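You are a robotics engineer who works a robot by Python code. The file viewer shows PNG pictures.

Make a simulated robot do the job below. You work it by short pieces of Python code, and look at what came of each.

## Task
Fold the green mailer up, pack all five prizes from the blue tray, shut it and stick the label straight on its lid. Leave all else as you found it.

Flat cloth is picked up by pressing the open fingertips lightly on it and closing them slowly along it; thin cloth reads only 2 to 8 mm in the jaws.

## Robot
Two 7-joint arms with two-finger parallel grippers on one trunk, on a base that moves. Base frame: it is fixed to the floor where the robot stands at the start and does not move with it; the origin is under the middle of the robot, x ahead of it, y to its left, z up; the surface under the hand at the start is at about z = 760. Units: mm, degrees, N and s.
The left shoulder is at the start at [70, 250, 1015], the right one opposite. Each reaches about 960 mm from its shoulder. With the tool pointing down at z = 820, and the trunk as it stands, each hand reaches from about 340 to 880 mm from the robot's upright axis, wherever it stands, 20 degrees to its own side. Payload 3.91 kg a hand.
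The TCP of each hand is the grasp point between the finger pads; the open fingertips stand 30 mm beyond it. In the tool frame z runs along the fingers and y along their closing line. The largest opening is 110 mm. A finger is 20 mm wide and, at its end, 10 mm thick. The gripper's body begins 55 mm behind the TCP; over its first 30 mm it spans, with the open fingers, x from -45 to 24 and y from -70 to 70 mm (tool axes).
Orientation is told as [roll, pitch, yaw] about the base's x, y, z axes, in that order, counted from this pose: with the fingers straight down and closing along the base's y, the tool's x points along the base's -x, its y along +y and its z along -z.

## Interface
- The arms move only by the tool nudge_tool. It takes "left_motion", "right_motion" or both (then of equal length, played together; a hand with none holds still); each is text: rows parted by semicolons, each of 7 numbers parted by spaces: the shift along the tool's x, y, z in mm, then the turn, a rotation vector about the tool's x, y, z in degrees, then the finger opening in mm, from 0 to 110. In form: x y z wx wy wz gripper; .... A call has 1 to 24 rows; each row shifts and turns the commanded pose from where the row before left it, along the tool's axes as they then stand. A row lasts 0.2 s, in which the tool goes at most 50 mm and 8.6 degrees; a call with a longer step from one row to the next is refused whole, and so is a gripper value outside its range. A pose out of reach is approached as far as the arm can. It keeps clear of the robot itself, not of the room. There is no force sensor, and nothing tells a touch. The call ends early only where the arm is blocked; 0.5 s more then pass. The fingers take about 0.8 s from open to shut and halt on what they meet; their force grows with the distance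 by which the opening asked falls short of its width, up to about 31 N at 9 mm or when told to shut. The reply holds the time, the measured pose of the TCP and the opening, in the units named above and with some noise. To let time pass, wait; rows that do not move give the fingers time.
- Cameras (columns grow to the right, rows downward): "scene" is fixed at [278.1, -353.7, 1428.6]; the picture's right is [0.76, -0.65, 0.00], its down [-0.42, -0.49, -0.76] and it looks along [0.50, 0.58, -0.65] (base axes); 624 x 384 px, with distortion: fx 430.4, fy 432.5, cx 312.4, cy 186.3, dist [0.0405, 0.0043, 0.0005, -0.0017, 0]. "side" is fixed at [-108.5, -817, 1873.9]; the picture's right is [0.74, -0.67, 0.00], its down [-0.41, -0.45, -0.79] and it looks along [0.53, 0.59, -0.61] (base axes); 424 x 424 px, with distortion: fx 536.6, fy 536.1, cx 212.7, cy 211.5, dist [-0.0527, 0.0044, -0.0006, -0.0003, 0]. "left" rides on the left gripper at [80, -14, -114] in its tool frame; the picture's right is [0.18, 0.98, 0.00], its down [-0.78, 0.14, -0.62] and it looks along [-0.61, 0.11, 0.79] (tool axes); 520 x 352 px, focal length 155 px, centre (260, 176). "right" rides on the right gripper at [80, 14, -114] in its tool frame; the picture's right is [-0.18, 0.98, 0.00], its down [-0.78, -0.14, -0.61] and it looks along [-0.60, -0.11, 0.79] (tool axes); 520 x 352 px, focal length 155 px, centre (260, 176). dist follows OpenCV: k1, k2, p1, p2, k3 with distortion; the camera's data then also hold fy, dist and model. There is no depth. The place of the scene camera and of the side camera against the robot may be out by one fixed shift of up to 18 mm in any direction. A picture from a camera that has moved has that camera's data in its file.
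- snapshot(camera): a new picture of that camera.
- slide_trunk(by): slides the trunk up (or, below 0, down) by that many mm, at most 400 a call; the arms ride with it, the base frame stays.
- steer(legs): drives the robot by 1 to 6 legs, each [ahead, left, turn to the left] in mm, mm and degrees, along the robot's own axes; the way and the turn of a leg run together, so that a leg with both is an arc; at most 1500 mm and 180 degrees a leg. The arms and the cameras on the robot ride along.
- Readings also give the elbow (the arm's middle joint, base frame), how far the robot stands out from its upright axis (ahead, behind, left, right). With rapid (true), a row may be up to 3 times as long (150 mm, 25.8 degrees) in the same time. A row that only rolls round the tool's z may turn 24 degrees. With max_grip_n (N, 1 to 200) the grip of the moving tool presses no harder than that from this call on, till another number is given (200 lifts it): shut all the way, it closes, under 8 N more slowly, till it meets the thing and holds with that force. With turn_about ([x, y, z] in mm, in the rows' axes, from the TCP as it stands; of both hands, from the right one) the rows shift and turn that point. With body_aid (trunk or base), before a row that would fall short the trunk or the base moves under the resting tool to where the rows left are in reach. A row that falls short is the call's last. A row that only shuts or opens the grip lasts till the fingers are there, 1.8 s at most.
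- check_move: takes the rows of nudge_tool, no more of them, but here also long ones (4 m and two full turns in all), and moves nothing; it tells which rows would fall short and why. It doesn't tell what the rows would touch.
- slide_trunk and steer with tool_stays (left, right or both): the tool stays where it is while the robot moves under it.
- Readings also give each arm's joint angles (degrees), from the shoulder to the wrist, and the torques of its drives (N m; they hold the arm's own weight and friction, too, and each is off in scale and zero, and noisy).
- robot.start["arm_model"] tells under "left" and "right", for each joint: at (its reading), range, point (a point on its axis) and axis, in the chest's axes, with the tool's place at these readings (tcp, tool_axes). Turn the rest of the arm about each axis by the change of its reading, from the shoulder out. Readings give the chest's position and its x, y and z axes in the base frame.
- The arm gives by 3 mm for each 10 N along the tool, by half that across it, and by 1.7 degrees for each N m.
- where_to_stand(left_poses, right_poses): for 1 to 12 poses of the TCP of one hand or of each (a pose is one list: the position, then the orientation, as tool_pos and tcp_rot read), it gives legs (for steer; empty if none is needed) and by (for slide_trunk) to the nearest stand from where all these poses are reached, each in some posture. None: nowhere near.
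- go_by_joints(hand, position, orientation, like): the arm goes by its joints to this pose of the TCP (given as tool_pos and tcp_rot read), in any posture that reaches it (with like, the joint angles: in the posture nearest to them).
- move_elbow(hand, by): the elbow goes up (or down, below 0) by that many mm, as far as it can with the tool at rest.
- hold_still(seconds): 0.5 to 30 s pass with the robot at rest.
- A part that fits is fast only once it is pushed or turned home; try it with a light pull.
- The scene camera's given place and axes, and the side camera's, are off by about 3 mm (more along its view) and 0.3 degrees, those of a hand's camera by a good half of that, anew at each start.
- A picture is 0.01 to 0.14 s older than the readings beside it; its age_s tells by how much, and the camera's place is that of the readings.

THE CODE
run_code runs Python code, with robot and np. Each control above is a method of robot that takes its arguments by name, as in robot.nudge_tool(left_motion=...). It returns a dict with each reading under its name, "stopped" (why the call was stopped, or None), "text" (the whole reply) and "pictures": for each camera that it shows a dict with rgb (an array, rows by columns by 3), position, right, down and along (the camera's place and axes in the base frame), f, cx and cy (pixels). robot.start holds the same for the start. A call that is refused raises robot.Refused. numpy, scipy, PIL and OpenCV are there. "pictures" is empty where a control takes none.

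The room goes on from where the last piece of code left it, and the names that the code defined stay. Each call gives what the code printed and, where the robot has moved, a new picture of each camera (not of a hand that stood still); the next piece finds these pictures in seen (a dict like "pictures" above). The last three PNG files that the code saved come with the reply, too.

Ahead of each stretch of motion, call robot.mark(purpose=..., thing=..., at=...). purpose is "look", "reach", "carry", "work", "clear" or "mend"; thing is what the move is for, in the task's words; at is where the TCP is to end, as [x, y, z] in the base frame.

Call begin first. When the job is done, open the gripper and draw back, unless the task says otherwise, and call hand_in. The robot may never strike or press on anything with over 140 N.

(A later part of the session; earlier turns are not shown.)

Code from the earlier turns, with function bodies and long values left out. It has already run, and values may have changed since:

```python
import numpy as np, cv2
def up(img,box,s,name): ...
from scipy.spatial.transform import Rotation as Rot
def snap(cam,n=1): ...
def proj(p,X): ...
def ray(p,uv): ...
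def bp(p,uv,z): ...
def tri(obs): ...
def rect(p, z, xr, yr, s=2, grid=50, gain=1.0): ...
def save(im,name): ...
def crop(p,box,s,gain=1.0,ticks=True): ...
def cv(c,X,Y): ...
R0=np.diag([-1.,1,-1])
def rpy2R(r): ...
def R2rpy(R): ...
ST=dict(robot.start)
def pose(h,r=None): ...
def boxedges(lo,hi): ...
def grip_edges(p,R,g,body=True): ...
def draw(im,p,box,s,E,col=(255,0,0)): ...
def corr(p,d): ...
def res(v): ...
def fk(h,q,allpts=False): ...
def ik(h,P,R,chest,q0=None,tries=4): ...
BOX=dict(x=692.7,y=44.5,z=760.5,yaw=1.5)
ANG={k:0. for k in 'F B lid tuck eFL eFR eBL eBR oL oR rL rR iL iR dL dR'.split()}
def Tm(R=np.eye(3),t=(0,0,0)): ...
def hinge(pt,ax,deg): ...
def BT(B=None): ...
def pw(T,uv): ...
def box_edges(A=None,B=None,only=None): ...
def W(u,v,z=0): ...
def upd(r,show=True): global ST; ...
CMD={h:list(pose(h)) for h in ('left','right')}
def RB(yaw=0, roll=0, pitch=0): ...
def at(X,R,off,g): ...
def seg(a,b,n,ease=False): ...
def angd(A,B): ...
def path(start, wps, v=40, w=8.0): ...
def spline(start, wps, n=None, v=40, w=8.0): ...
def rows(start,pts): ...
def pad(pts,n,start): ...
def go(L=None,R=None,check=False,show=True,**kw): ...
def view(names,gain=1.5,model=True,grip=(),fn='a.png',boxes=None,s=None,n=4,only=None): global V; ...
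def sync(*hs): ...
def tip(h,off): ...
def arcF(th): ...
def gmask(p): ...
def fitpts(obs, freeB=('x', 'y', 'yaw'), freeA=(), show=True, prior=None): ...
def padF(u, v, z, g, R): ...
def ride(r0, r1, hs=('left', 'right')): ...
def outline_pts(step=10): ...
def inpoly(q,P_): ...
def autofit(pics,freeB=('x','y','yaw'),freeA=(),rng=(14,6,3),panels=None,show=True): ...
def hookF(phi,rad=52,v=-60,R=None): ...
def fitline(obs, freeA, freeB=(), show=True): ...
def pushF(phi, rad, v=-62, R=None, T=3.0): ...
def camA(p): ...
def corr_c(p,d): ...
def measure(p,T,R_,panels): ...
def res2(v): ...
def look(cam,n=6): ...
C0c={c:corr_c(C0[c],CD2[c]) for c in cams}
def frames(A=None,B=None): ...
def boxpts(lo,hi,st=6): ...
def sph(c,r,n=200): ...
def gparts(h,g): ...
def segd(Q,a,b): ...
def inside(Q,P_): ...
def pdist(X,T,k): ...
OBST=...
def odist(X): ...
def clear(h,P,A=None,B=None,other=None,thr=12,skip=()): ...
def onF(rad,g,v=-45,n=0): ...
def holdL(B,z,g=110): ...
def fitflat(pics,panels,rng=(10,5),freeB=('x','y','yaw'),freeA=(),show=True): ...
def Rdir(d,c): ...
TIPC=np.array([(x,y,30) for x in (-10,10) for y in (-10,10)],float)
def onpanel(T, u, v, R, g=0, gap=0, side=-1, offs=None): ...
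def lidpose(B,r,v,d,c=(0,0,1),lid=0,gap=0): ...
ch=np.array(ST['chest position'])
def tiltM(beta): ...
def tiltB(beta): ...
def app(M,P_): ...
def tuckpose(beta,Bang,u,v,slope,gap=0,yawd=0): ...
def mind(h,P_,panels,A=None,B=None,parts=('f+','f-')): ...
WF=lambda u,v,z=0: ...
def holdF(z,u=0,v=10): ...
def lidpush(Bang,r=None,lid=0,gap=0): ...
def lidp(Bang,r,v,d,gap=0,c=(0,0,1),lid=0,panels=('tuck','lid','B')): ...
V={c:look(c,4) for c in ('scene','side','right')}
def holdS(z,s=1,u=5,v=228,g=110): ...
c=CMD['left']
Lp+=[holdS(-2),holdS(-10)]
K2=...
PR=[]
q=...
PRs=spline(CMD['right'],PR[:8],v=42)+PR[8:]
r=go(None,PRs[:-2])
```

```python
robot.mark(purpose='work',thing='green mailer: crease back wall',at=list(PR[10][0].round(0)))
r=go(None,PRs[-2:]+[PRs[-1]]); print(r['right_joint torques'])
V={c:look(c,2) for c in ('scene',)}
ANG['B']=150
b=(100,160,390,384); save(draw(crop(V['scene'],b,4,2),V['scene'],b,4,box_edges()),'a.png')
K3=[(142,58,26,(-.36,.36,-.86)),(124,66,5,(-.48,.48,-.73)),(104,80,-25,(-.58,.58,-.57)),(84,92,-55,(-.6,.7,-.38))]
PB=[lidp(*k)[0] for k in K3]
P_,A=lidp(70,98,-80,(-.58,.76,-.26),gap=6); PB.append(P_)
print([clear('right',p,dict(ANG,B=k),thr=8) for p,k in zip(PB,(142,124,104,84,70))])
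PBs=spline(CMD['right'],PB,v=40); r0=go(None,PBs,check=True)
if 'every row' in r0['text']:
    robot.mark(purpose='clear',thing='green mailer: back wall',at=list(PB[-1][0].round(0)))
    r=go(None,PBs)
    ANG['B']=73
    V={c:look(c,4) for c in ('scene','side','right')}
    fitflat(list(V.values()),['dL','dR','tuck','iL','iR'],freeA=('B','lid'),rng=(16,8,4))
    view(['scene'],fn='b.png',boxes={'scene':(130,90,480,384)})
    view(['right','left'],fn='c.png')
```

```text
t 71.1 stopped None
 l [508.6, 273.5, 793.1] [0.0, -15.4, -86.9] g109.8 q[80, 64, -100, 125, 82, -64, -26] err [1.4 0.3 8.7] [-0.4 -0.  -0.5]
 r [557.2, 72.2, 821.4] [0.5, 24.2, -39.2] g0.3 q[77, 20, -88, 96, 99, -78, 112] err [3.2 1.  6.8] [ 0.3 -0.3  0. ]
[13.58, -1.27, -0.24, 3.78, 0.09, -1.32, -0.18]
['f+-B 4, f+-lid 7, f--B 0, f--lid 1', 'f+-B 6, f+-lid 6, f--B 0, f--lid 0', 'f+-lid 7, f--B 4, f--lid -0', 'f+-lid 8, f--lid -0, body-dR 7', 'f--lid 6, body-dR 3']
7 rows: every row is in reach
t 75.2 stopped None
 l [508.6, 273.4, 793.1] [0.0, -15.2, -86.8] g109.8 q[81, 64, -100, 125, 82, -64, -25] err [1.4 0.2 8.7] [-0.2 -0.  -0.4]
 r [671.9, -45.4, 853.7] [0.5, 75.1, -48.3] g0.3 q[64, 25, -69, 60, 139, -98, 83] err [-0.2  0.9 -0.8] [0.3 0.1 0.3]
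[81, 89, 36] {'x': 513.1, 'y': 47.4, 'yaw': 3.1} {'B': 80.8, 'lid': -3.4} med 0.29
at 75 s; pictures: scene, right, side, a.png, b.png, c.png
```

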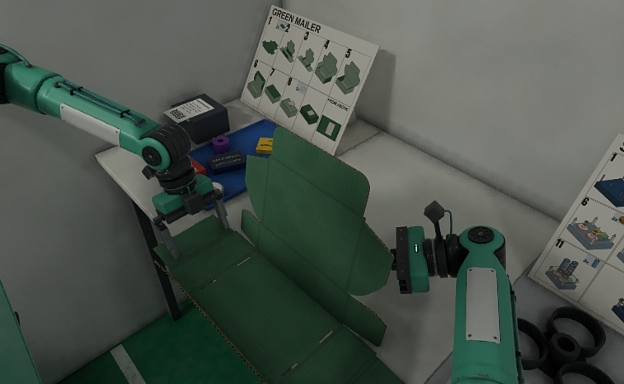

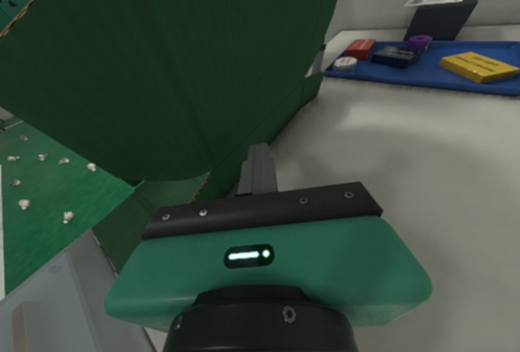

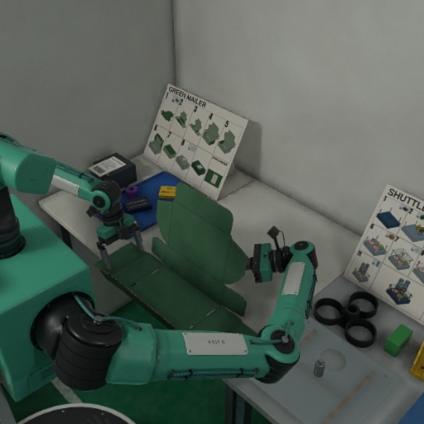

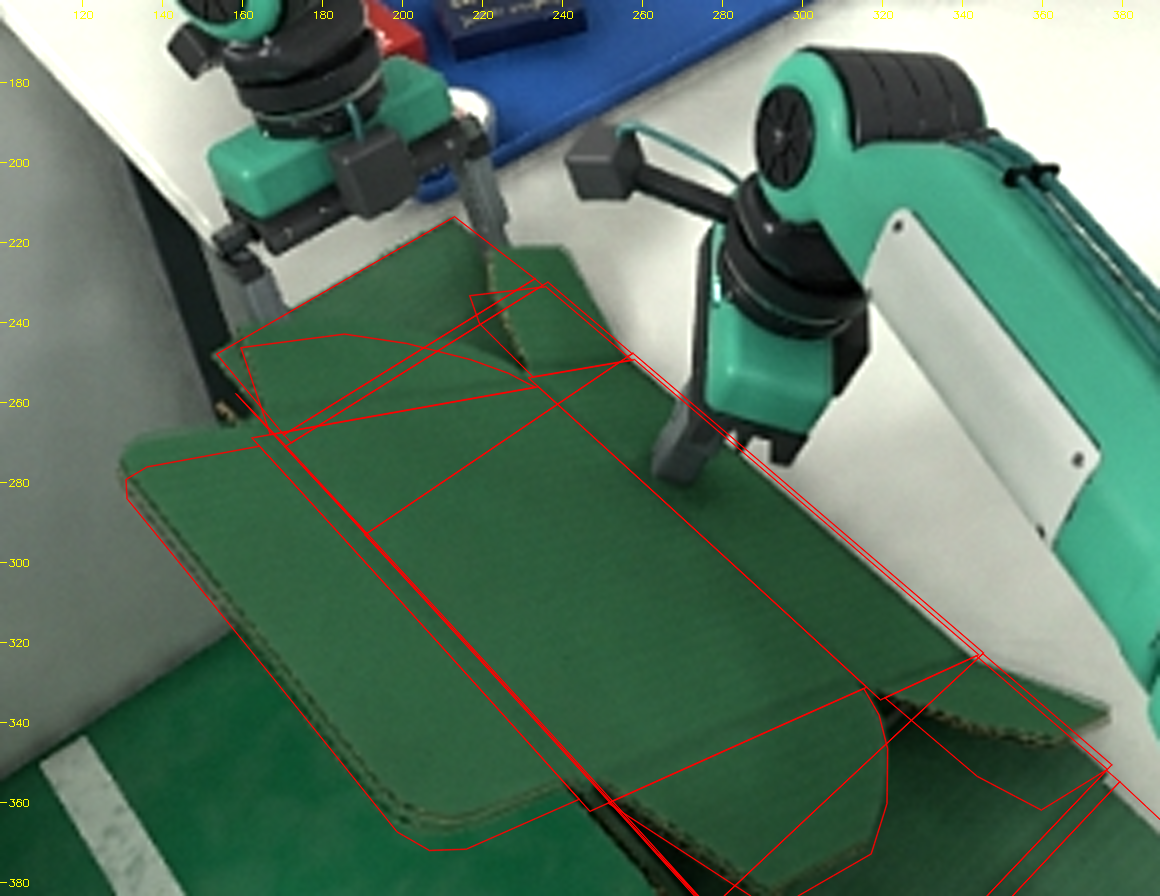

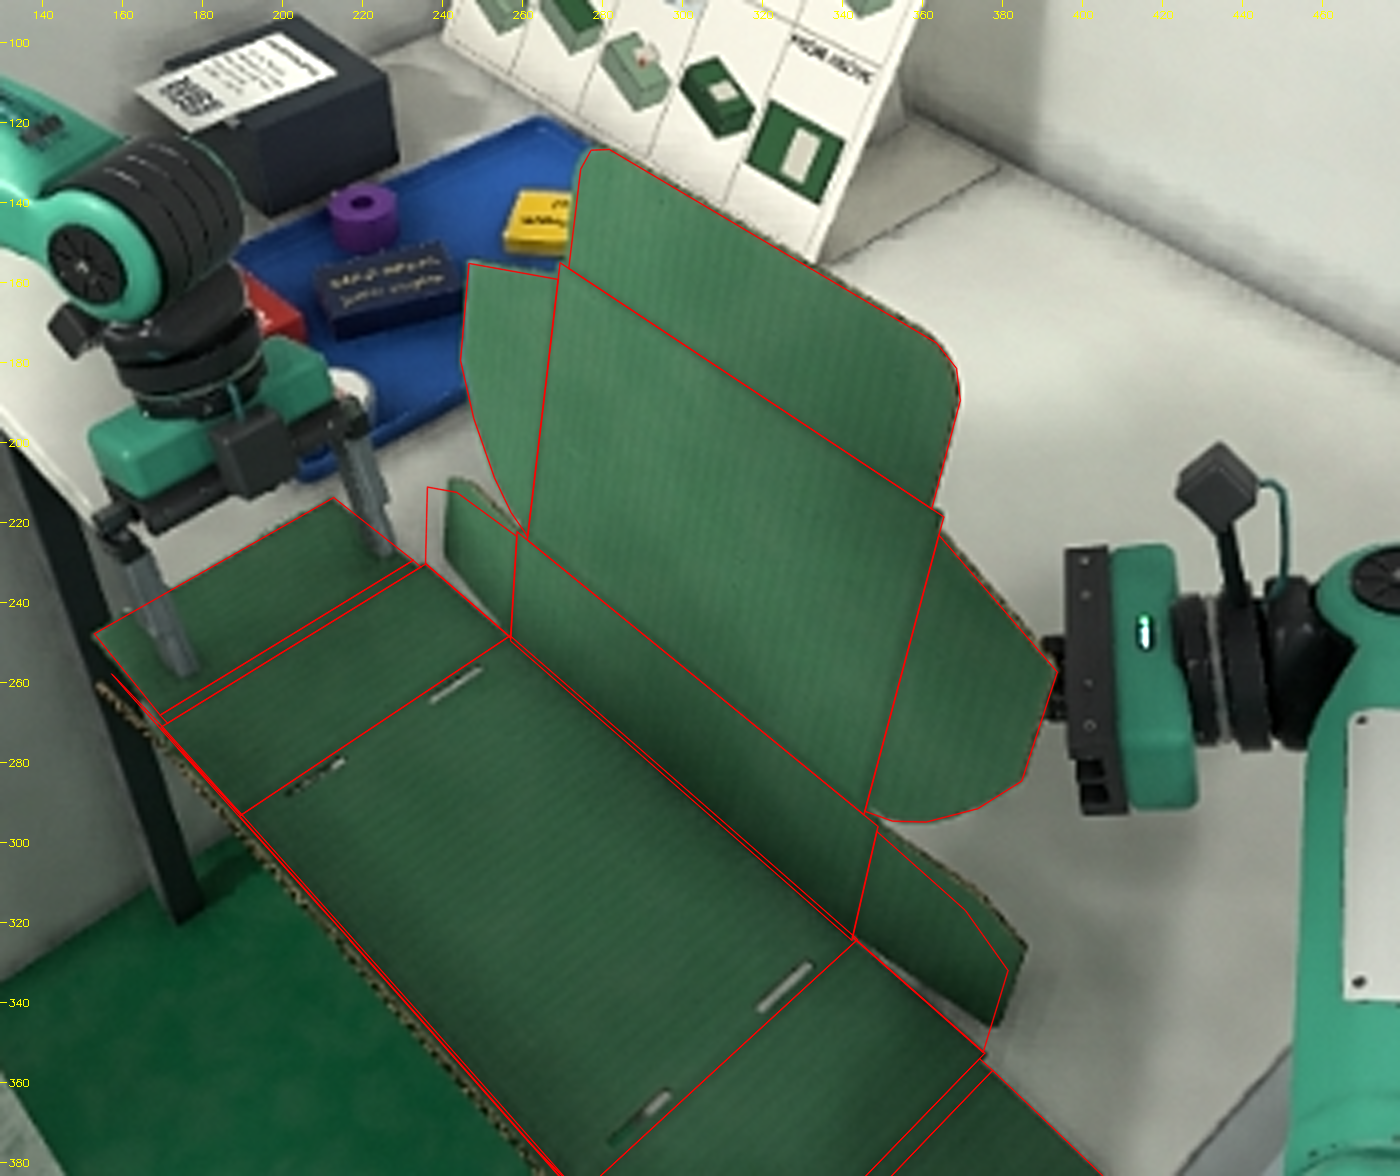

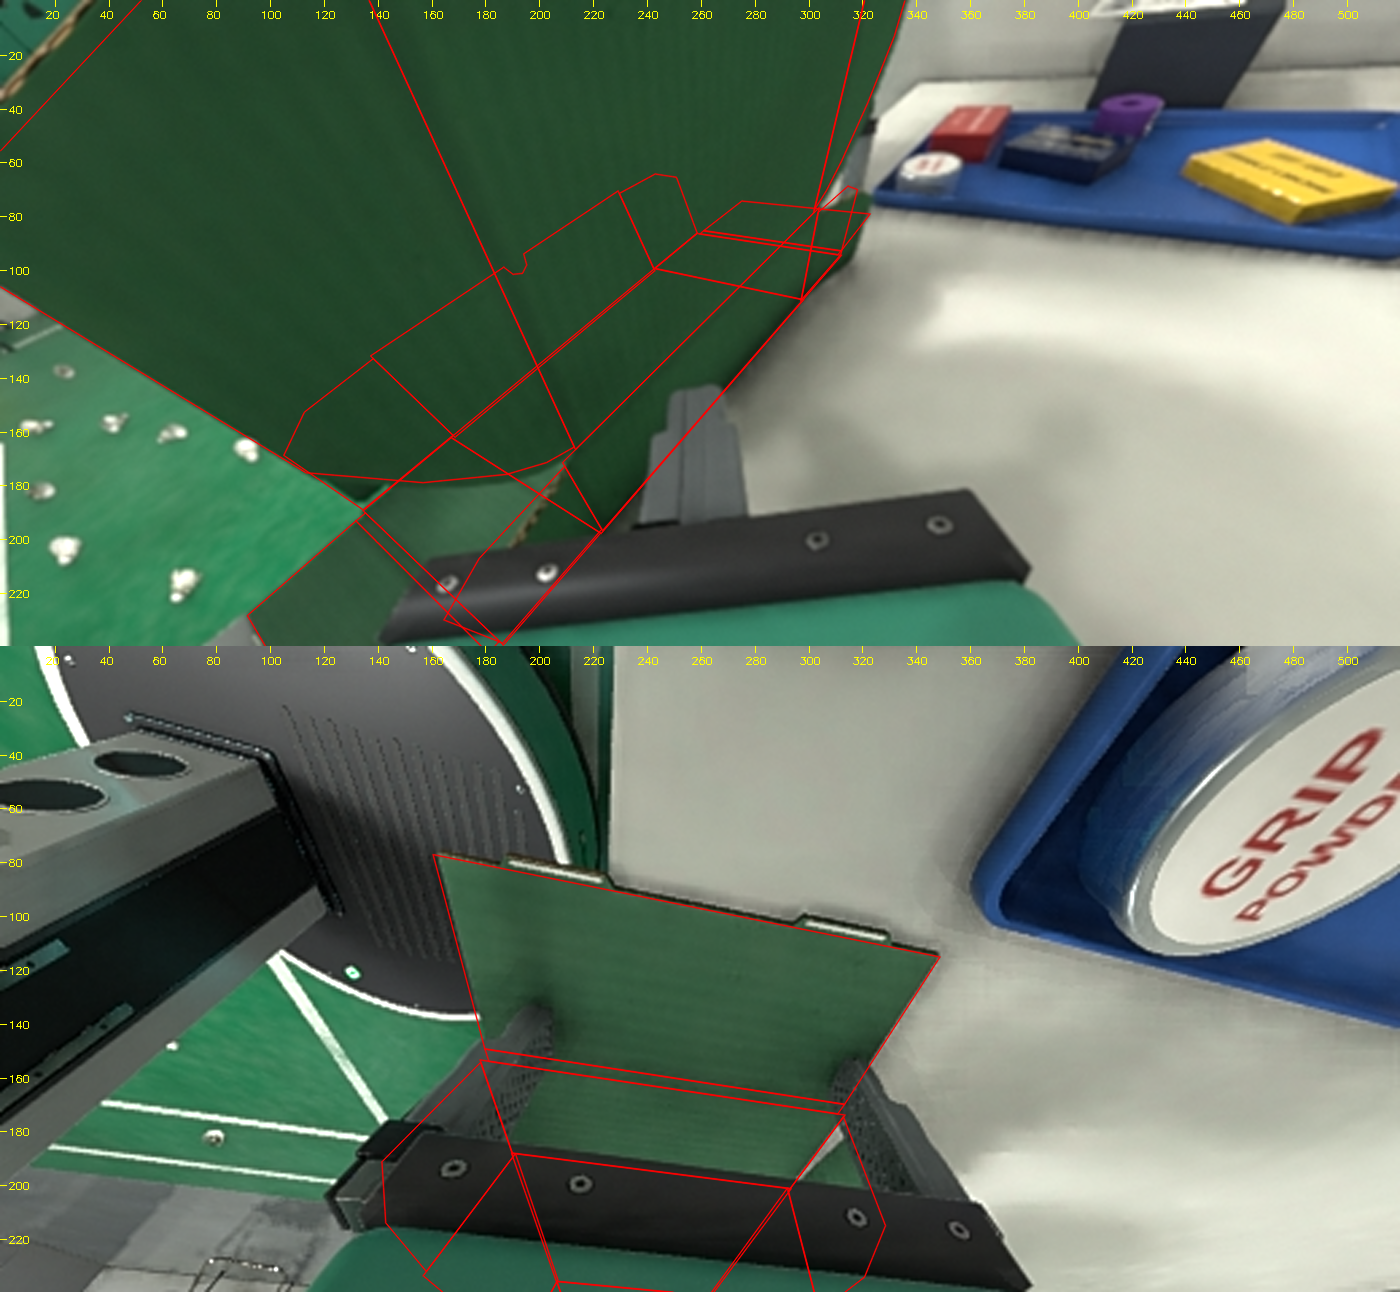

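```python
ANG.update(eBL=-12,eBR=-12,eFL=-5,eFR=-5,F=74)
fitflat([V['scene'],V['side']],['eBL','eBR'],freeB=(),freeA=('eBL','eBR'),rng=(8,4))
def holdC(z,s=1,u=4,v=48,g=100,tilt=15): return at(W(u,s*v,z),RB(-90*s,-tilt*s),(10,0,30),g)
c=CMD['left']
Lp=spline(c,[[c[0]+[0,2,30],c[1],106],holdC(32,v=140),holdC(24,v=65),holdC(6)])+[holdC(-3),holdC(-9)]
print([ (i,x) for i,x in enumerate(clear('left',P_,thr=9) for P_ in Lp[:-3]) if x])
def earpose(wall,s,phi,rho=52,h=28,R=None):
    # closed tip centre on a circle about the ear's hinge, in the wall's frame
    T=frames()[wall]; sg=1 if wall=='B' else -1
    X=pw(T,(sg*(80+h),s*(121+rho*np.cos(np.radians(phi))),-1.5+rho*np.sin(np.radians(phi))))
    return at(X,R,(0,0,30),0)
def Rside(s,tilt=45,yaw=0): 
    return Rot.from_euler('z',BOX['yaw']+yaw,degrees=True).as_matrix()@Rot.from_euler('x',-s*tilt,degrees=True).as_matrix()@R0
def earangle(h,P_,key,A=None):
    A=dict(A or ANG)
    for e in np.arange(175,-40,-2.5):
        A[key]=e
        if mind(h,P_,[key],A,parts=('f+','f-','body'))<0.5: return e+2.5
    return None
EB=[earpose('B',-1,ph,R=Rside(-1,45,yw)) for ph,yw in ((-40,10),(-15,8),(10,4),(35,0),(60,0),(85,-4),(110,-9),(124,-12),(134,-12))]
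q=ST['right_joint angles']
c=CMD['right']
Rp=spline(c,[at(W(150,-150,92),Rdir((-.35,.82,-.42),(-.6,0,.8)),(0,0,30),0),at(W(135,-178,62),Rside(-1,52,12),(0,0,30),0),EB[0]])
for i,P_ in enumerate(Rp):
    q,e,m=ik('right',P_[0],P_[1],ch,q0=q,tries=1); print(i,q.round(0),round(e,1),clear('right',P_,thr=10))
for P_ in EB:
    e_=earangle('right',P_,'eBR'); q,e,m=ik('right',P_[0],P_[1],ch,q0=q,tries=1)
    print(e_,q.round(0),round(e,1),clear('right',P_,dict(ANG,eBR=max(e_ or -12,-12)),other=holdC(0),thr=14))
go(Lp,Rp,check=True)
```

```text
[28, 28] {} {'eBL': -9.5, 'eBR': -10.3} med 0.4
[]
0 [  60.   26.  -58.   63.  130. -100.   81.] 0.0 
1 [ 59.  29. -57.  66. 128. -98.  75.] 0.0 
2 [ 59.  32. -55.  69. 127. -95.  69.] 0.0 
3 [ 57.  34. -53.  72. 124. -93.  64.] 0.0 
4 [ 57.  35. -53.  73. 123. -92.  57.] 0.0 
5 [ 58.  37. -54.  75. 122. -91.  49.] 0.0 
6 [ 58.  38. -55.  77. 121. -89.  42.] 0.0 
7 [ 57.  40. -55.  79. 119. -87.  35.] 0.0 
8 [ 56.  41. -55.  81. 117. -85.  29.] 0.0 
9 [ 55.  42. -54.  84. 115. -83.  22.] 0.0 
10 [ 54.  44. -54.  87. 112. -80.  17.] 0.0 
11 [ 53.  44. -58.  92. 105. -75.  22.] 0.0 f+-eBR 9, f--eBR 10
-17.5 [ 53.  44. -58.  92. 106. -75.  22.] 0.0 f+-eBR 7, f--eBR 8, body-dR 13
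2.5 [ 51.  48. -57.  97. 105. -73.  25.] 0.0 f+-eBR 1, f--eBR 4
27.5 [ 48.  51. -55. 103. 103. -69.  30.] 0.0 f+-eBR 1, f--eBR 6
52.5 [ 45.  54. -55. 109. 100. -65.  37.] 0.0 f+-eBR 2, f--eBR 8
75.0 [ 44.  53. -55. 113.  98. -64.  41.] 0.0 f+-eBR 2, f--eBR 9
97.5 [ 44.  53. -56. 116.  93. -61.  49.] 0.0 f+-eBR 2, f--eBR 9
125.0 [ 45.  51. -57. 118.  86. -58.  59.] 0.0 f+-eBR 2, f--eBR 8
140.0 [ 45.  49. -58. 119.  81. -57.  64.] 0.0 f+-eBR 2, f--eBR 7
150.0 [ 46.  48. -59. 118.  81. -57.  65.] 0.0 f+-eBR 2, f--eBR 6
12 rows: every row is in reach
at 75 s; pictures: scene, side
```

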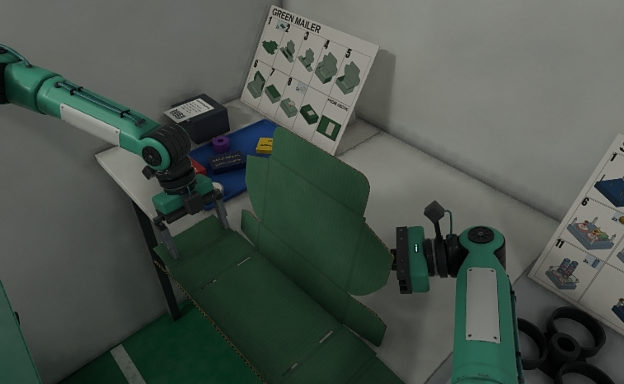

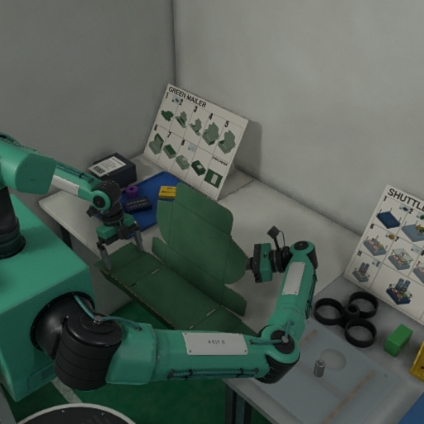

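```python
robot.mark(purpose='reach',thing='green mailer: floor panel and right back ear',at=list(EB[0][0].round(0)))
r=go(Lp,Rp)
robot.mark(purpose='work',thing='green mailer: fold right back ear in',at=list(EB[-1][0].round(0)))
r=go(None,EB[1:]); print(r['right_joint torques'])
ANG['eBR']=145
view(['right','left'])
```

```text
t 78.6 stopped None
 l [514.9, 92.0, 793.2] [0.1, -15.0, -87.1] g99.5 q[80, 36, -98, 120, 76, -67, -1] err [ 0.3 -1.6  7.8] [ 0.  -0.1 -0.1]
 r [641.9, -127.6, 803.4] [45.0, 0.0, 13.0] g0.3 q[54, 45, -62, 92, 107, -73, 21] err [-1.9 -0.  -1.4] [-0.  -0.  -0.1]
t 80.6 stopped None
 l [514.9, 92.0, 793.2] [0.1, -15.0, -87.1] g99.5 q[80, 36, -98, 120, 76, -67, -1] err [ 0.3 -1.6  7.8] [ 0.  -0.1 -0.1]
 r [561.0, -55.2, 815.6] [45.0, 0.0, -8.9] g0.3 q[50, 49, -65, 118, 82, -53, 65] err [-0.8  0.6 -0.5] [-0.  0.  0.]
[16.05, 7.02, 7.65, 4.43, 0.18, 0.71, 0.02]
at 81 s; pictures: scene, right, left, side, a.png
```

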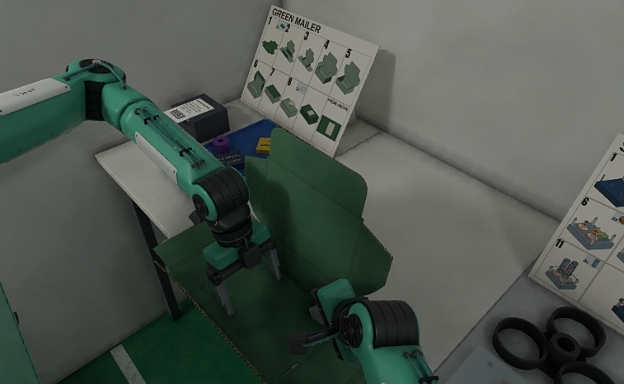

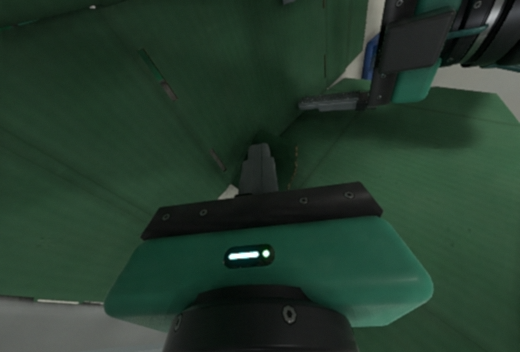

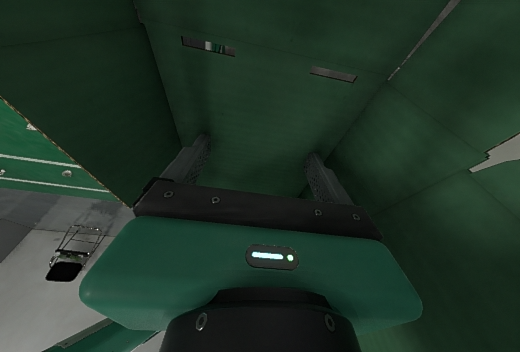

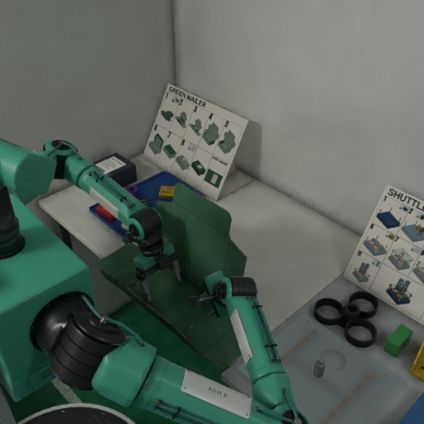

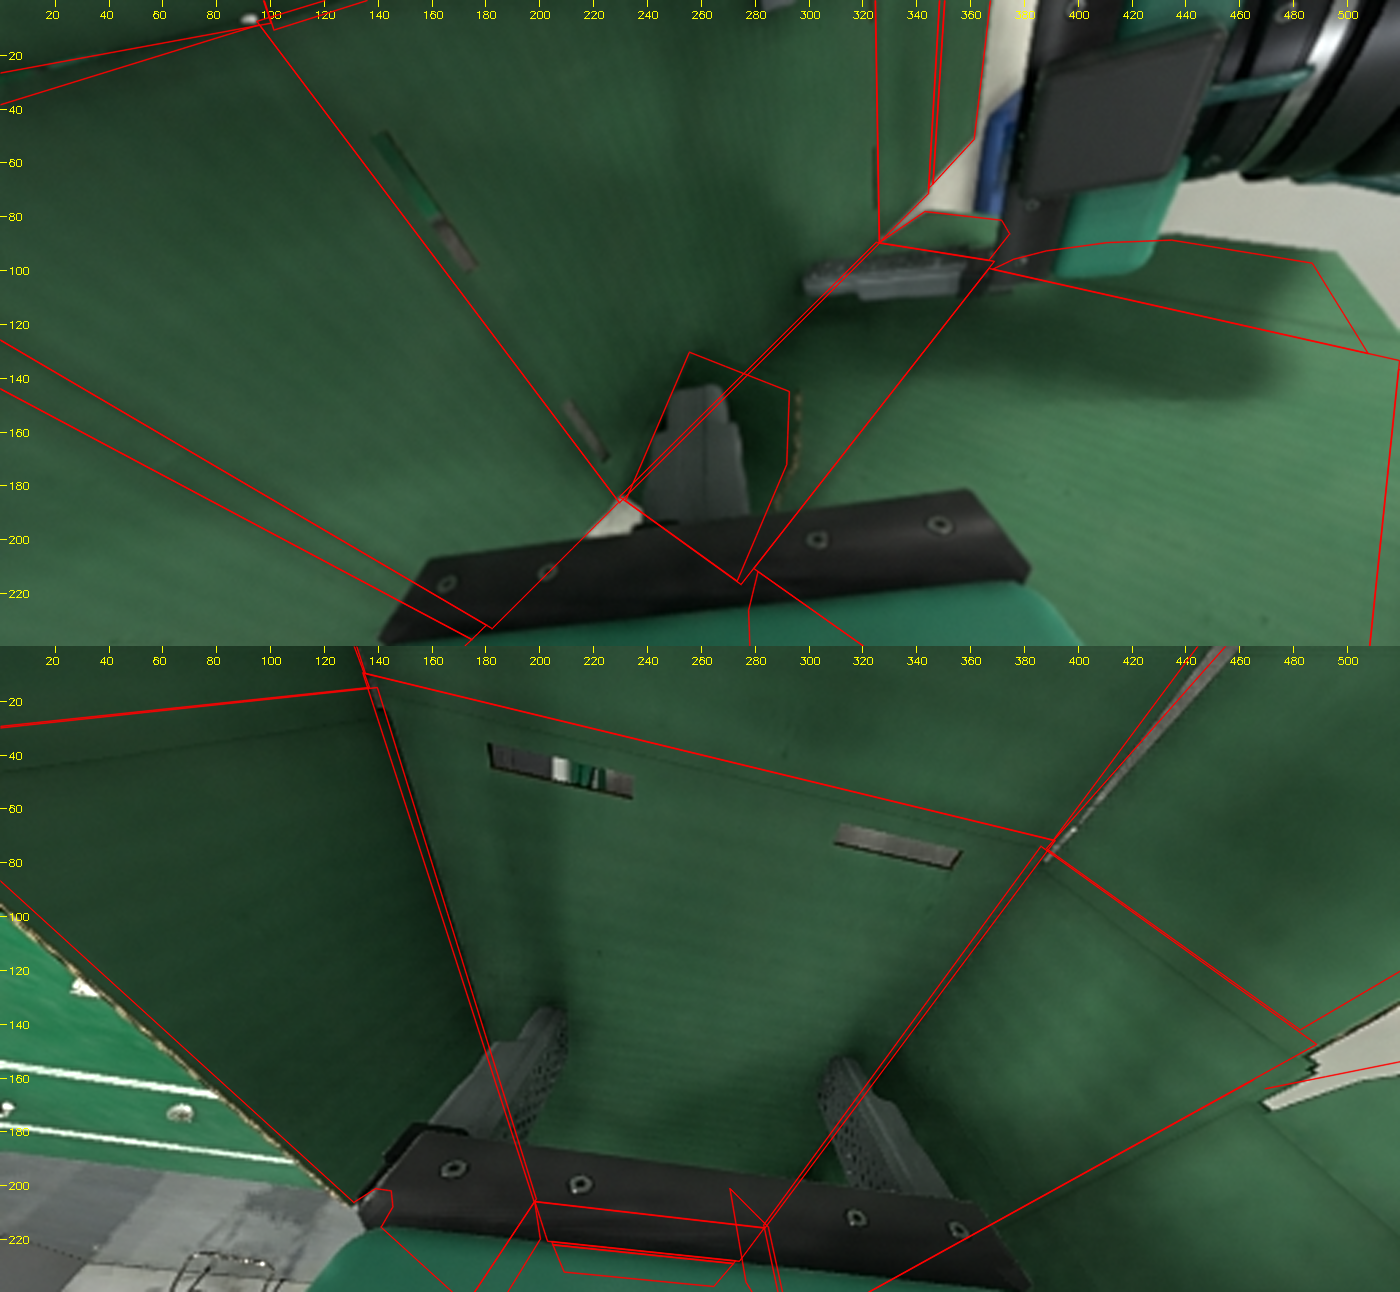

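```python
print(ST['right_elbow'],ST['left_elbow'])
ANG['eBR']=75
EF=[earpose('F',-1,ph,R=Rside(-1,45,yw)) for ph,yw in ((-36,-10),(-12,-8),(12,-4),(36,0),(60,0),(85,4),(110,9),(124,12),(134,12))]
back=[earpose('B',-1,ph,rho=rh,R=Rside(-1,45,yw)) for ph,rh,yw in ((110,52,-9),(80,54,-4),(50,60,-2))]
via=[at(W(-10,-200,42),Rside(-1,45,-4),(0,0,30),0),at(W(-85,-220,36),Rside(-1,45,-8),(0,0,30),0),at(W(-122,-200,26),Rside(-1,45,-10),(0,0,30),0),EF[0]]
Rp=spline(CMD['right'],back+via,v=34)
q=ST['right_joint angles']
for i,P_ in enumerate(Rp):
    q,e,m=ik('right',P_[0],P_[1],ch,q0=q,tries=1); print(i,q.round(0),round(e,1),clear('right',P_,thr=10))
for P_ in EF:
    e_=earangle('right',P_,'eFR'); q,e,m=ik('right',P_[0],P_[1],ch,q0=q,tries=1)
    print(e_,q.round(0),round(e,1),clear('right',P_,dict(ANG,eFR=max(e_ or -5,-5)),other=holdC(0),thr=14))
go(None,Rp+EF[1:],check=True)
```

```text
[346.9, -501.4, 922.0] [464.3, 504.5, 1028.9]
0 [ 49.  54. -63. 117.  91. -56.  54.] 0.0 f+-eBR -1, f--eBR -1
1 [ 47.  56. -60. 114.  98. -59.  43.] 0.0 f+-eBR 4
2 [ 44.  59. -56. 115. 101. -61.  40.] 0.0 
3 [ 40.  65. -53. 120. 102. -59.  40.] 0.0 
4 [ 35.  71. -50. 125. 102. -55.  40.] 0.0 
5 [ 29.  77. -48. 130. 102. -50.  39.] 0.0 
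6 [ 24.  82. -49. 135. 100. -44.  41.] 0.0 
7 [ 22.  81. -50. 139.  92. -40.  48.] 0.0 
8 [ 23.  74. -51. 139.  82. -44.  58.] 0.0 f+-eFR 7
-10.0 [ 23.  74. -51. 139.  82. -44.  58.] 0.0 f+-eFR 7, f--eFR 10
7.5 [ 25.  73. -50. 136.  88. -47.  52.] 0.0 f+-eFR 1, f--eFR 6
30.0 [ 29.  69. -49. 132.  93. -53.  47.] 0.0 f+-eFR 1, f--eFR 7
52.5 [ 32.  64. -49. 128.  96. -59.  44.] 0.0 f+-eFR 1, f--eFR 7
75.0 [ 35.  61. -50. 127.  94. -61.  46.] 0.0 f+-eFR 2, f--eFR 9
97.5 [ 38.  56. -52. 125.  94. -64.  45.] 0.0 f+-eFR 2, f--eFR 9
122.5 [ 41.  52. -55. 123.  95. -66.  44.] 0.0 f+-eFR 1, f--eFR 6
137.5 [ 43.  51. -58. 123.  95. -67.  42.] 0.0 f+-eFR 1, f--eFR 5
147.5 [ 44.  51. -59. 124.  95. -65.  43.] 0.0 f+-eFR 1, f--eFR 4
17 rows: every row is in reach
at 81 s; pictures: scene, side
```

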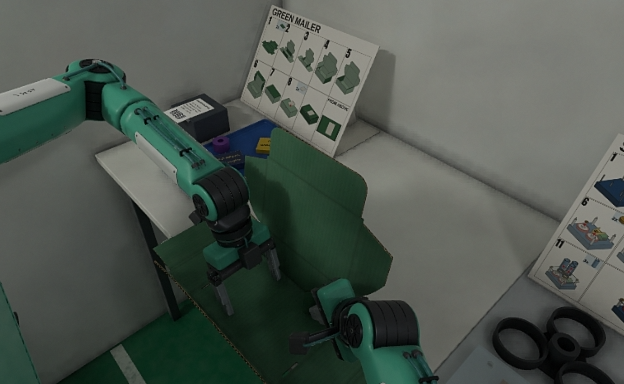

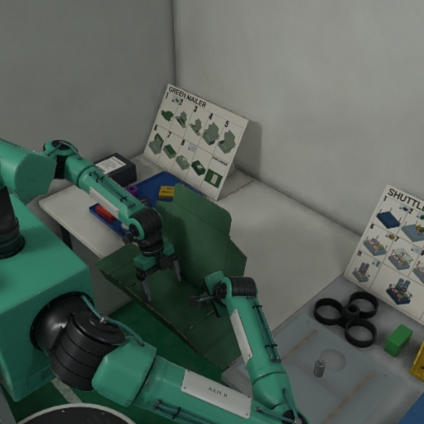

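```python
robot.mark(purpose='reach',thing='green mailer: right front ear',at=list(EF[0][0].round(0)))
r=go(None,Rp)
Vpre={c:look(c,3) for c in ('right','scene')}
robot.mark(purpose='work',thing='green mailer: fold right front ear in',at=list(EF[-1][0].round(0)))
r=go(None,EF[1:]); print(r['right_joint torques'])
ANG['eFR']=145
view(['right'])
view(['scene','side'],fn='b.png',boxes={'scene':(200,200,420,384),'side':(130,230,290,364)})
```

```text
t 82.9 stopped None
 l [514.9, 92.0, 793.2] [0.1, -15.0, -87.1] g99.5 q[80, 36, -98, 120, 76, -67, -2] err [ 0.3 -1.6  7.8] [ 0.  -0.1 -0.1]
 r [403.0, -141.5, 802.3] [45.2, -0.1, -7.1] g0.3 q[34, 75, -64, 139, 81, -40, 59] err [0.7 1.3 1.3] [ 0.2 -0.1 -0.2]
t 84.8 stopped None
 l [514.8, 92.0, 793.2] [0.1, -15.1, -87.1] g99.5 q[80, 36, -98, 120, 76, -67, -1] err [ 0.2 -1.6  7.8] [-0.1 -0.1 -0.1]
 r [472.6, -61.6, 819.8] [45.0, 0.0, 14.8] g0.3 q[49, 52, -66, 124, 96, -62, 43] err [ 1.2 -1.   0.1] [-0.  -0.  -0.3]
[15.43, 6.86, 6.8, 3.89, 0.49, 0.7, 0.09]
at 85 s; pictures: scene, right, side, a.png, b.png
```

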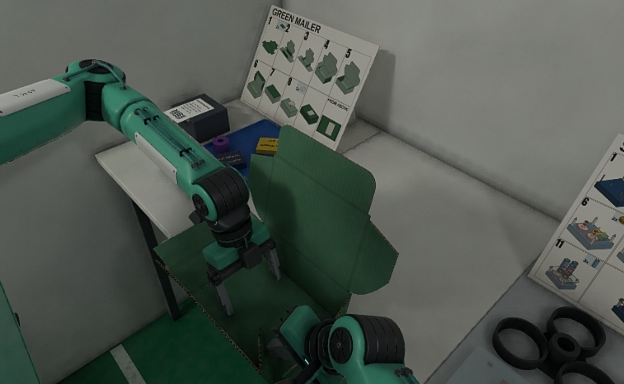

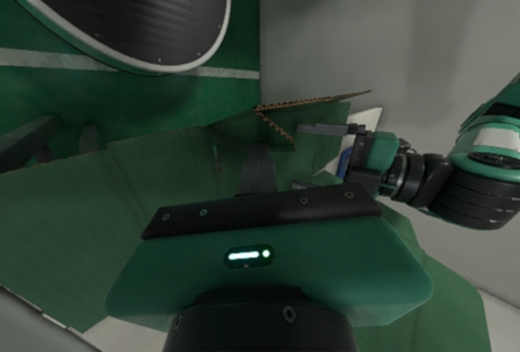

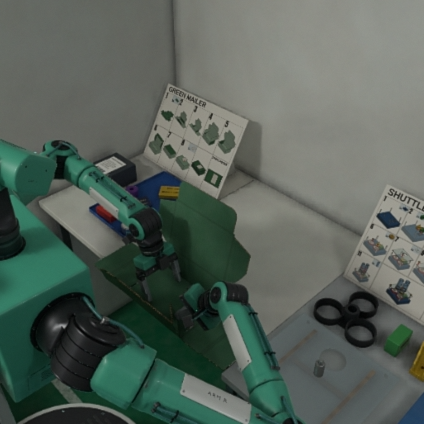

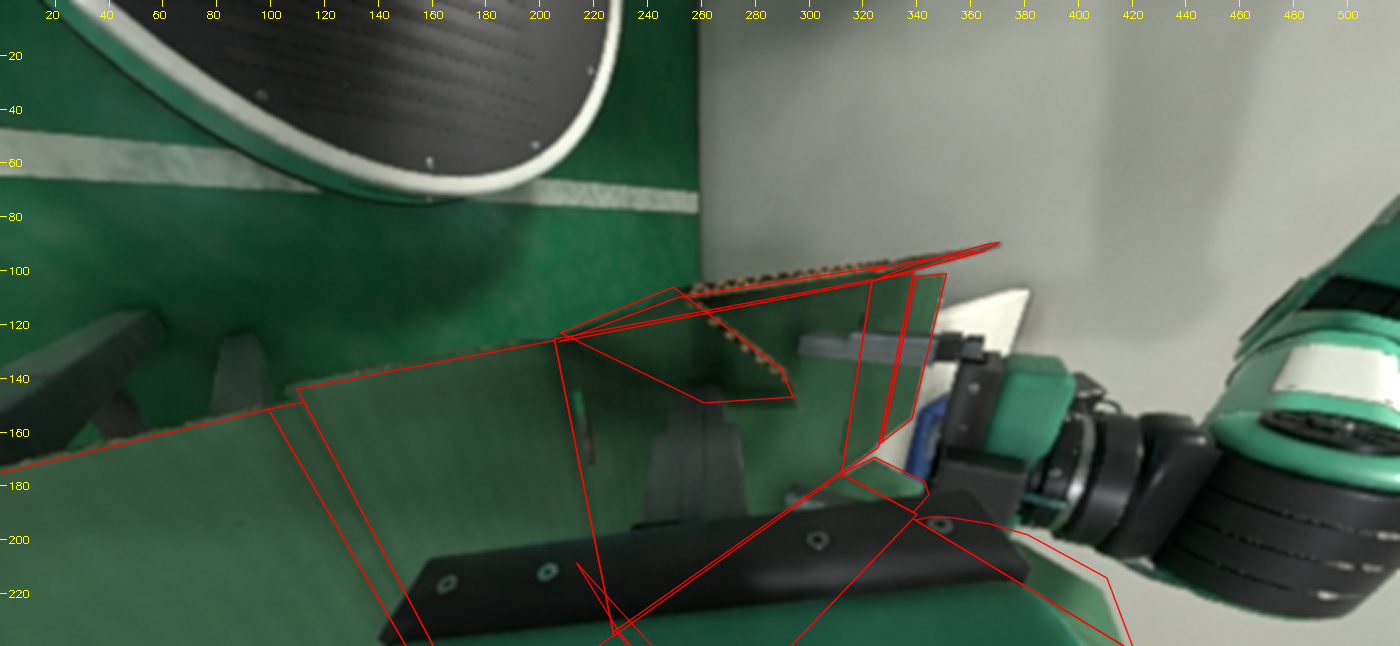

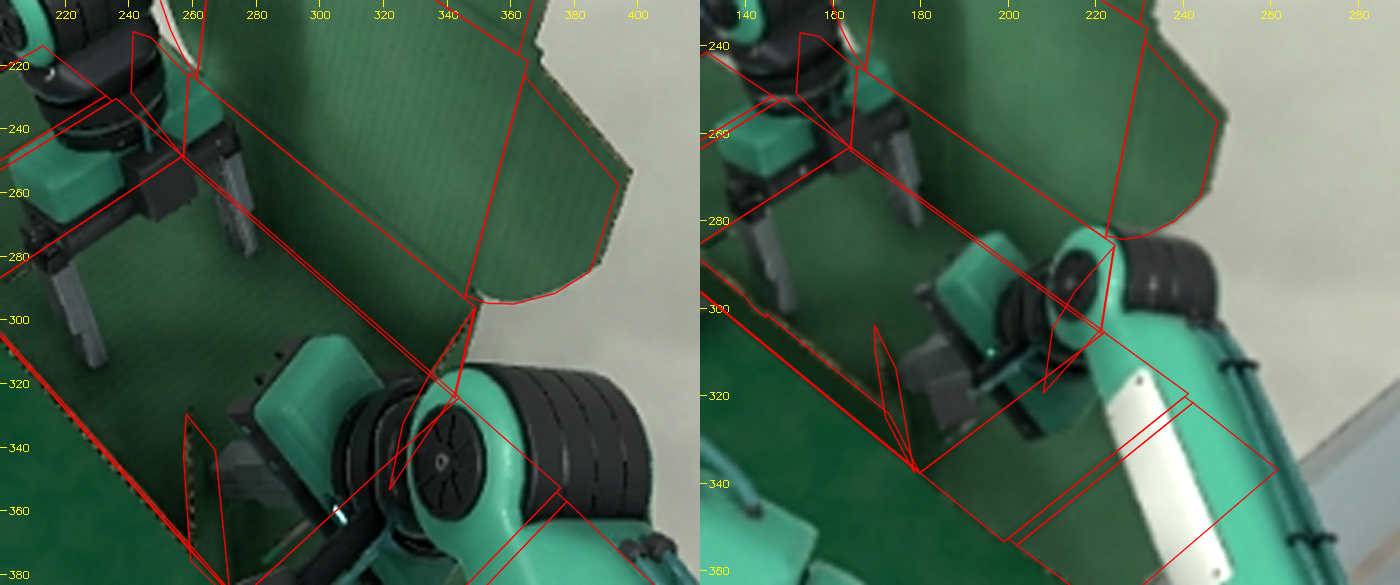

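```python
print(bp(C0c['right'],(249.5,35.5),760).round(0),bp(C0c['right'],(243,0),760).round(0),bp(C0c['side'],(221.5,373.5),760).round(0),bp(C0c['side'],(232,363.5),760).round(0))
fitflat([V['scene'],V['side']],['dL','dR','tuck'],freeB=(),freeA=('B',),rng=(10,5))
ANG['eFR']=78; ANG['eBR']=78
def odist(X):
    out={}
    e=478-0.0265*X[:,1]; dz=np.maximum(np.maximum(X[:,2]-760,690-X[:,2]),0)
    d=np.hypot(np.maximum(e-X[:,0],0),dz); out['table']=np.where(d==0,np.maximum(X[:,2]-760,e-X[:,0]),d).min()
    out['grey']=np.sqrt(np.maximum(440-X[:,0],0)**2+np.maximum(X[:,1]+225,0)**2+dz**2).min()
    for k,(lo,hi) in OBST.items(): out[k]=np.linalg.norm(np.maximum(np.maximum(np.array(lo)-X,X-np.array(hi)),0),axis=1).min()
    return out
def sideA(s,o,rim):
    n='L' if s>0 else 'R'; return dict(ANG,**{'o'+n:o,'r'+n:rim/2,'i'+n:rim/2})
def sidepush(h,s,o,rim,u,a,R,g=0,gap=0):
    # upper finger on the inner wall's outer face, a mm from the rim
    n='L' if s>0 else 'R'; A=sideA(s,o,rim); T=frames(A)['i'+n]; fy=-s
    offs=TIPC if g==0 else np.array([(x,fy*y,30) for x in (-10,10) for y in (g/2,g/2+10)],float)
    P_=onpanel(T,u,s*(202.5+a),R,g=g,gap=60,offs=offs); part=('f+','f-') if g==0 else (('f+',) if fy>0 else ('f-',))
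    for i in range(25):
        dd=mind(h,P_,['i'+n],A,parts=part)
        if abs(dd-gap)<0.15: break
        P_[0]=P_[0]+T[:3,2]*(dd-gap)
    return P_,A
SA=[(0,0,-62,30,45,-70,8),(6,1,-61,30,46,-68,0),(16,4,-58,36,50,-58,0),(28,5,-54,44,55,-44,0),(42,5,-48,50,58,-28,0),(56,5,-40,52,58,-14,0),(70,5,-32,52,56,-5,0),(82,5,-26,52,54,0,0),(90,8,-22,52,52,0,0)]
q=ST['right_joint angles']; PA=[]
for o,rim,u,a,t,yw,gap in SA:
    P_,A=sidepush('right',-1,o,rim,u,a,Rside(-1,t,yw),gap=gap); PA.append(P_); q,e,m=ik('right',P_[0],P_[1],ch,q0=q,tries=1)
    print(o,P_[0].round(0),q.round(0),round(e,1),clear('right',P_,A,other=holdC(0),thr=14))
back=[earpose('F',-1,ph,rho=rh,R=Rside(-1,45,yw)) for ph,rh,yw in ((108,52,6),(78,54,-2),(50,62,-12))]
via=[at(W(-75,-205,42),Rside(-1,45,-34),(0,0,30),0),at(W(-103,-238,22),Rside(-1,45,-58),(0,0,30),0),at(W(-102,-242,-14),Rside(-1,45,-70),(0,0,30),0),[PA[0][0]+[-12,-2,-3],PA[0][1],0],PA[0]]
Rp=spline(CMD['right'],back+via,v=30)
for i,P_ in enumerate(Rp): print(i,clear('right',P_,thr=9))
go(None,Rp+PA[1:],check=True)
```

```text
[ 484. -229.  760.] [ 449. -230.  760.] [ 446. -234.  760.] [ 486. -230.  760.]
[56, 52] {} {'B': 77.8} med 0.27
0 [ 444. -196.  731.] [-18.  53. -23. 141.  13. -55. 124.] 0.0 f+-iR 8, f+-table 9
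6 [ 445. -201.  757.] [-22.  47. -12. 143.  21. -58. 111.] 0.0 f+-iR 0, f+-table 8, f+-grey 12, f--grey 10
16 [ 449. -213.  785.] [-25.  55.  -4. 143.  37. -48. 101.] 0.0 f+-iR 0, f+-table 11, f--table 11, f--grey 10
28 [ 456. -217.  820.] [-28.  72.   1. 140.  61. -30.  86.] 0.0 f+-iR 0
42 [ 467. -204.  858.] [-12.  81. -10. 136. 100. -29.  51.] 0.0 f+-iR -0, f--iR 9
56 [ 479. -183.  883.] [  5.  66. -13. 131. 105. -55.  44.] 0.0 f+-iR -0, f--iR 9
70 [ 490. -152.  901.] [ 20.  59. -22. 128. 105. -66.  46.] 0.0 f+-iR 0, f--iR 8
82 [ 496. -122.  909.] [ 30.  55. -30. 126. 104. -70.  48.] 0.0 f+-iR -0, f--iR 6
90 [499. -99. 912.] [ 36.  53. -37. 127. 100. -69.  52.] 0.0 f+-iR -0, f--iR 5
0 f+-eFR -1, f--eFR -1
1 f+-eFR -1, f--eFR 1
2 
3 
4 
5 
6 
7 
8 
9 
10 
11 
12 f+-iR 8
21 rows: right hand would fall short: row 7, 8, 9, 10, 11, 12 (row 7: joint 4 at its end (1 is at the shoulder); short by 10.0 mm and 4.0 degrees; another posture of the arm reaches the last pose; with body_aid the robot looks for a place from which the rows are in reach)
at 85 s; pictures: scene, side
```

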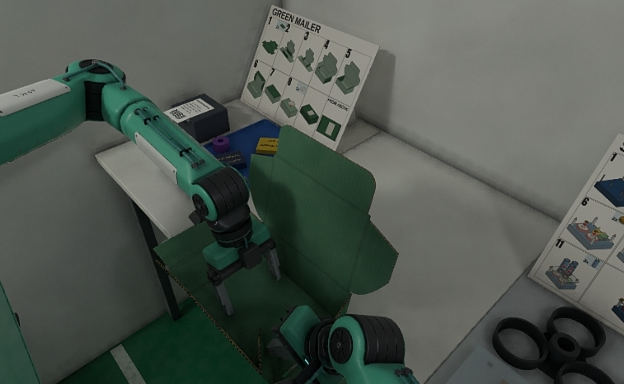

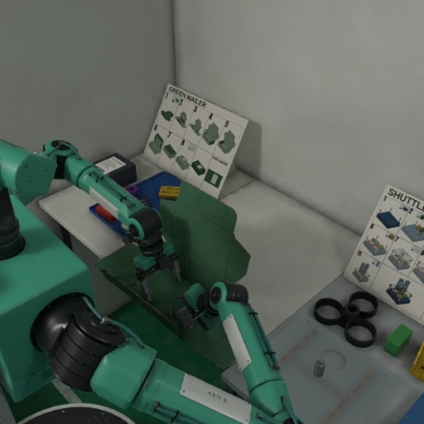

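```python
Rp1=spline(CMD['right'],back+[at(W(-70,-200,42),Rside(-1,45,-28),(0,0,30),0)],v=32)
robot.mark(purpose='clear',thing='green mailer: right front ear',at=list(Rp1[-1][0].round(0)))
r=go(None,Rp1)
robot.mark(purpose='reach',thing='green mailer: right side flap',at=list(PA[0][0].round(0)))
r=upd(robot.slide_trunk(by=100,tool_stays='both')); print(r['left_joint torques'],r['chest position'],r['right_elbow'])
view(['right'])
view(['scene','side'],fn='b.png',boxes={'scene':(200,200,420,384),'side':(130,230,290,364)})
```

```text
t 86.3 stopped None
 l [514.8, 92.0, 793.2] [0.1, -15.1, -87.1] g99.5 q[80, 36, -98, 120, 76, -67, -2] err [ 0.2 -1.6  7.8] [-0.1 -0.1 -0.1]
 r [444.4, -178.7, 824.1] [45.3, 0.3, -24.8] g0.3 q[35, 80, -62, 140, 72, -35, 80] err [-0.5 -3.4 -1.9] [0.4 0.1 0.1]
t 88.4 stopped None
 l [514.8, 91.9, 793.2] [0.1, -15.0, -87.1] g99.5 q[72, 34, -103, 113, 66, -60, -3] err [ 0.2 -1.7  7.8] [ 0.  -0.1 -0.1]
 r [444.9, -178.9, 822.2] [45.1, 0.2, -24.7] g0.3 q[28, 74, -69, 130, 61, -27, 78] err [-0.  -3.6 -3.8] [0.2 0.1 0.2]
[11.72, 1.0, -0.03, -0.2, 0.08, -0.32, 0.13] [63.6, 37.6, 1195.9] [196.6, -589.0, 1081.1]
at 88 s; pictures: scene, right, side, a.png, b.png
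```

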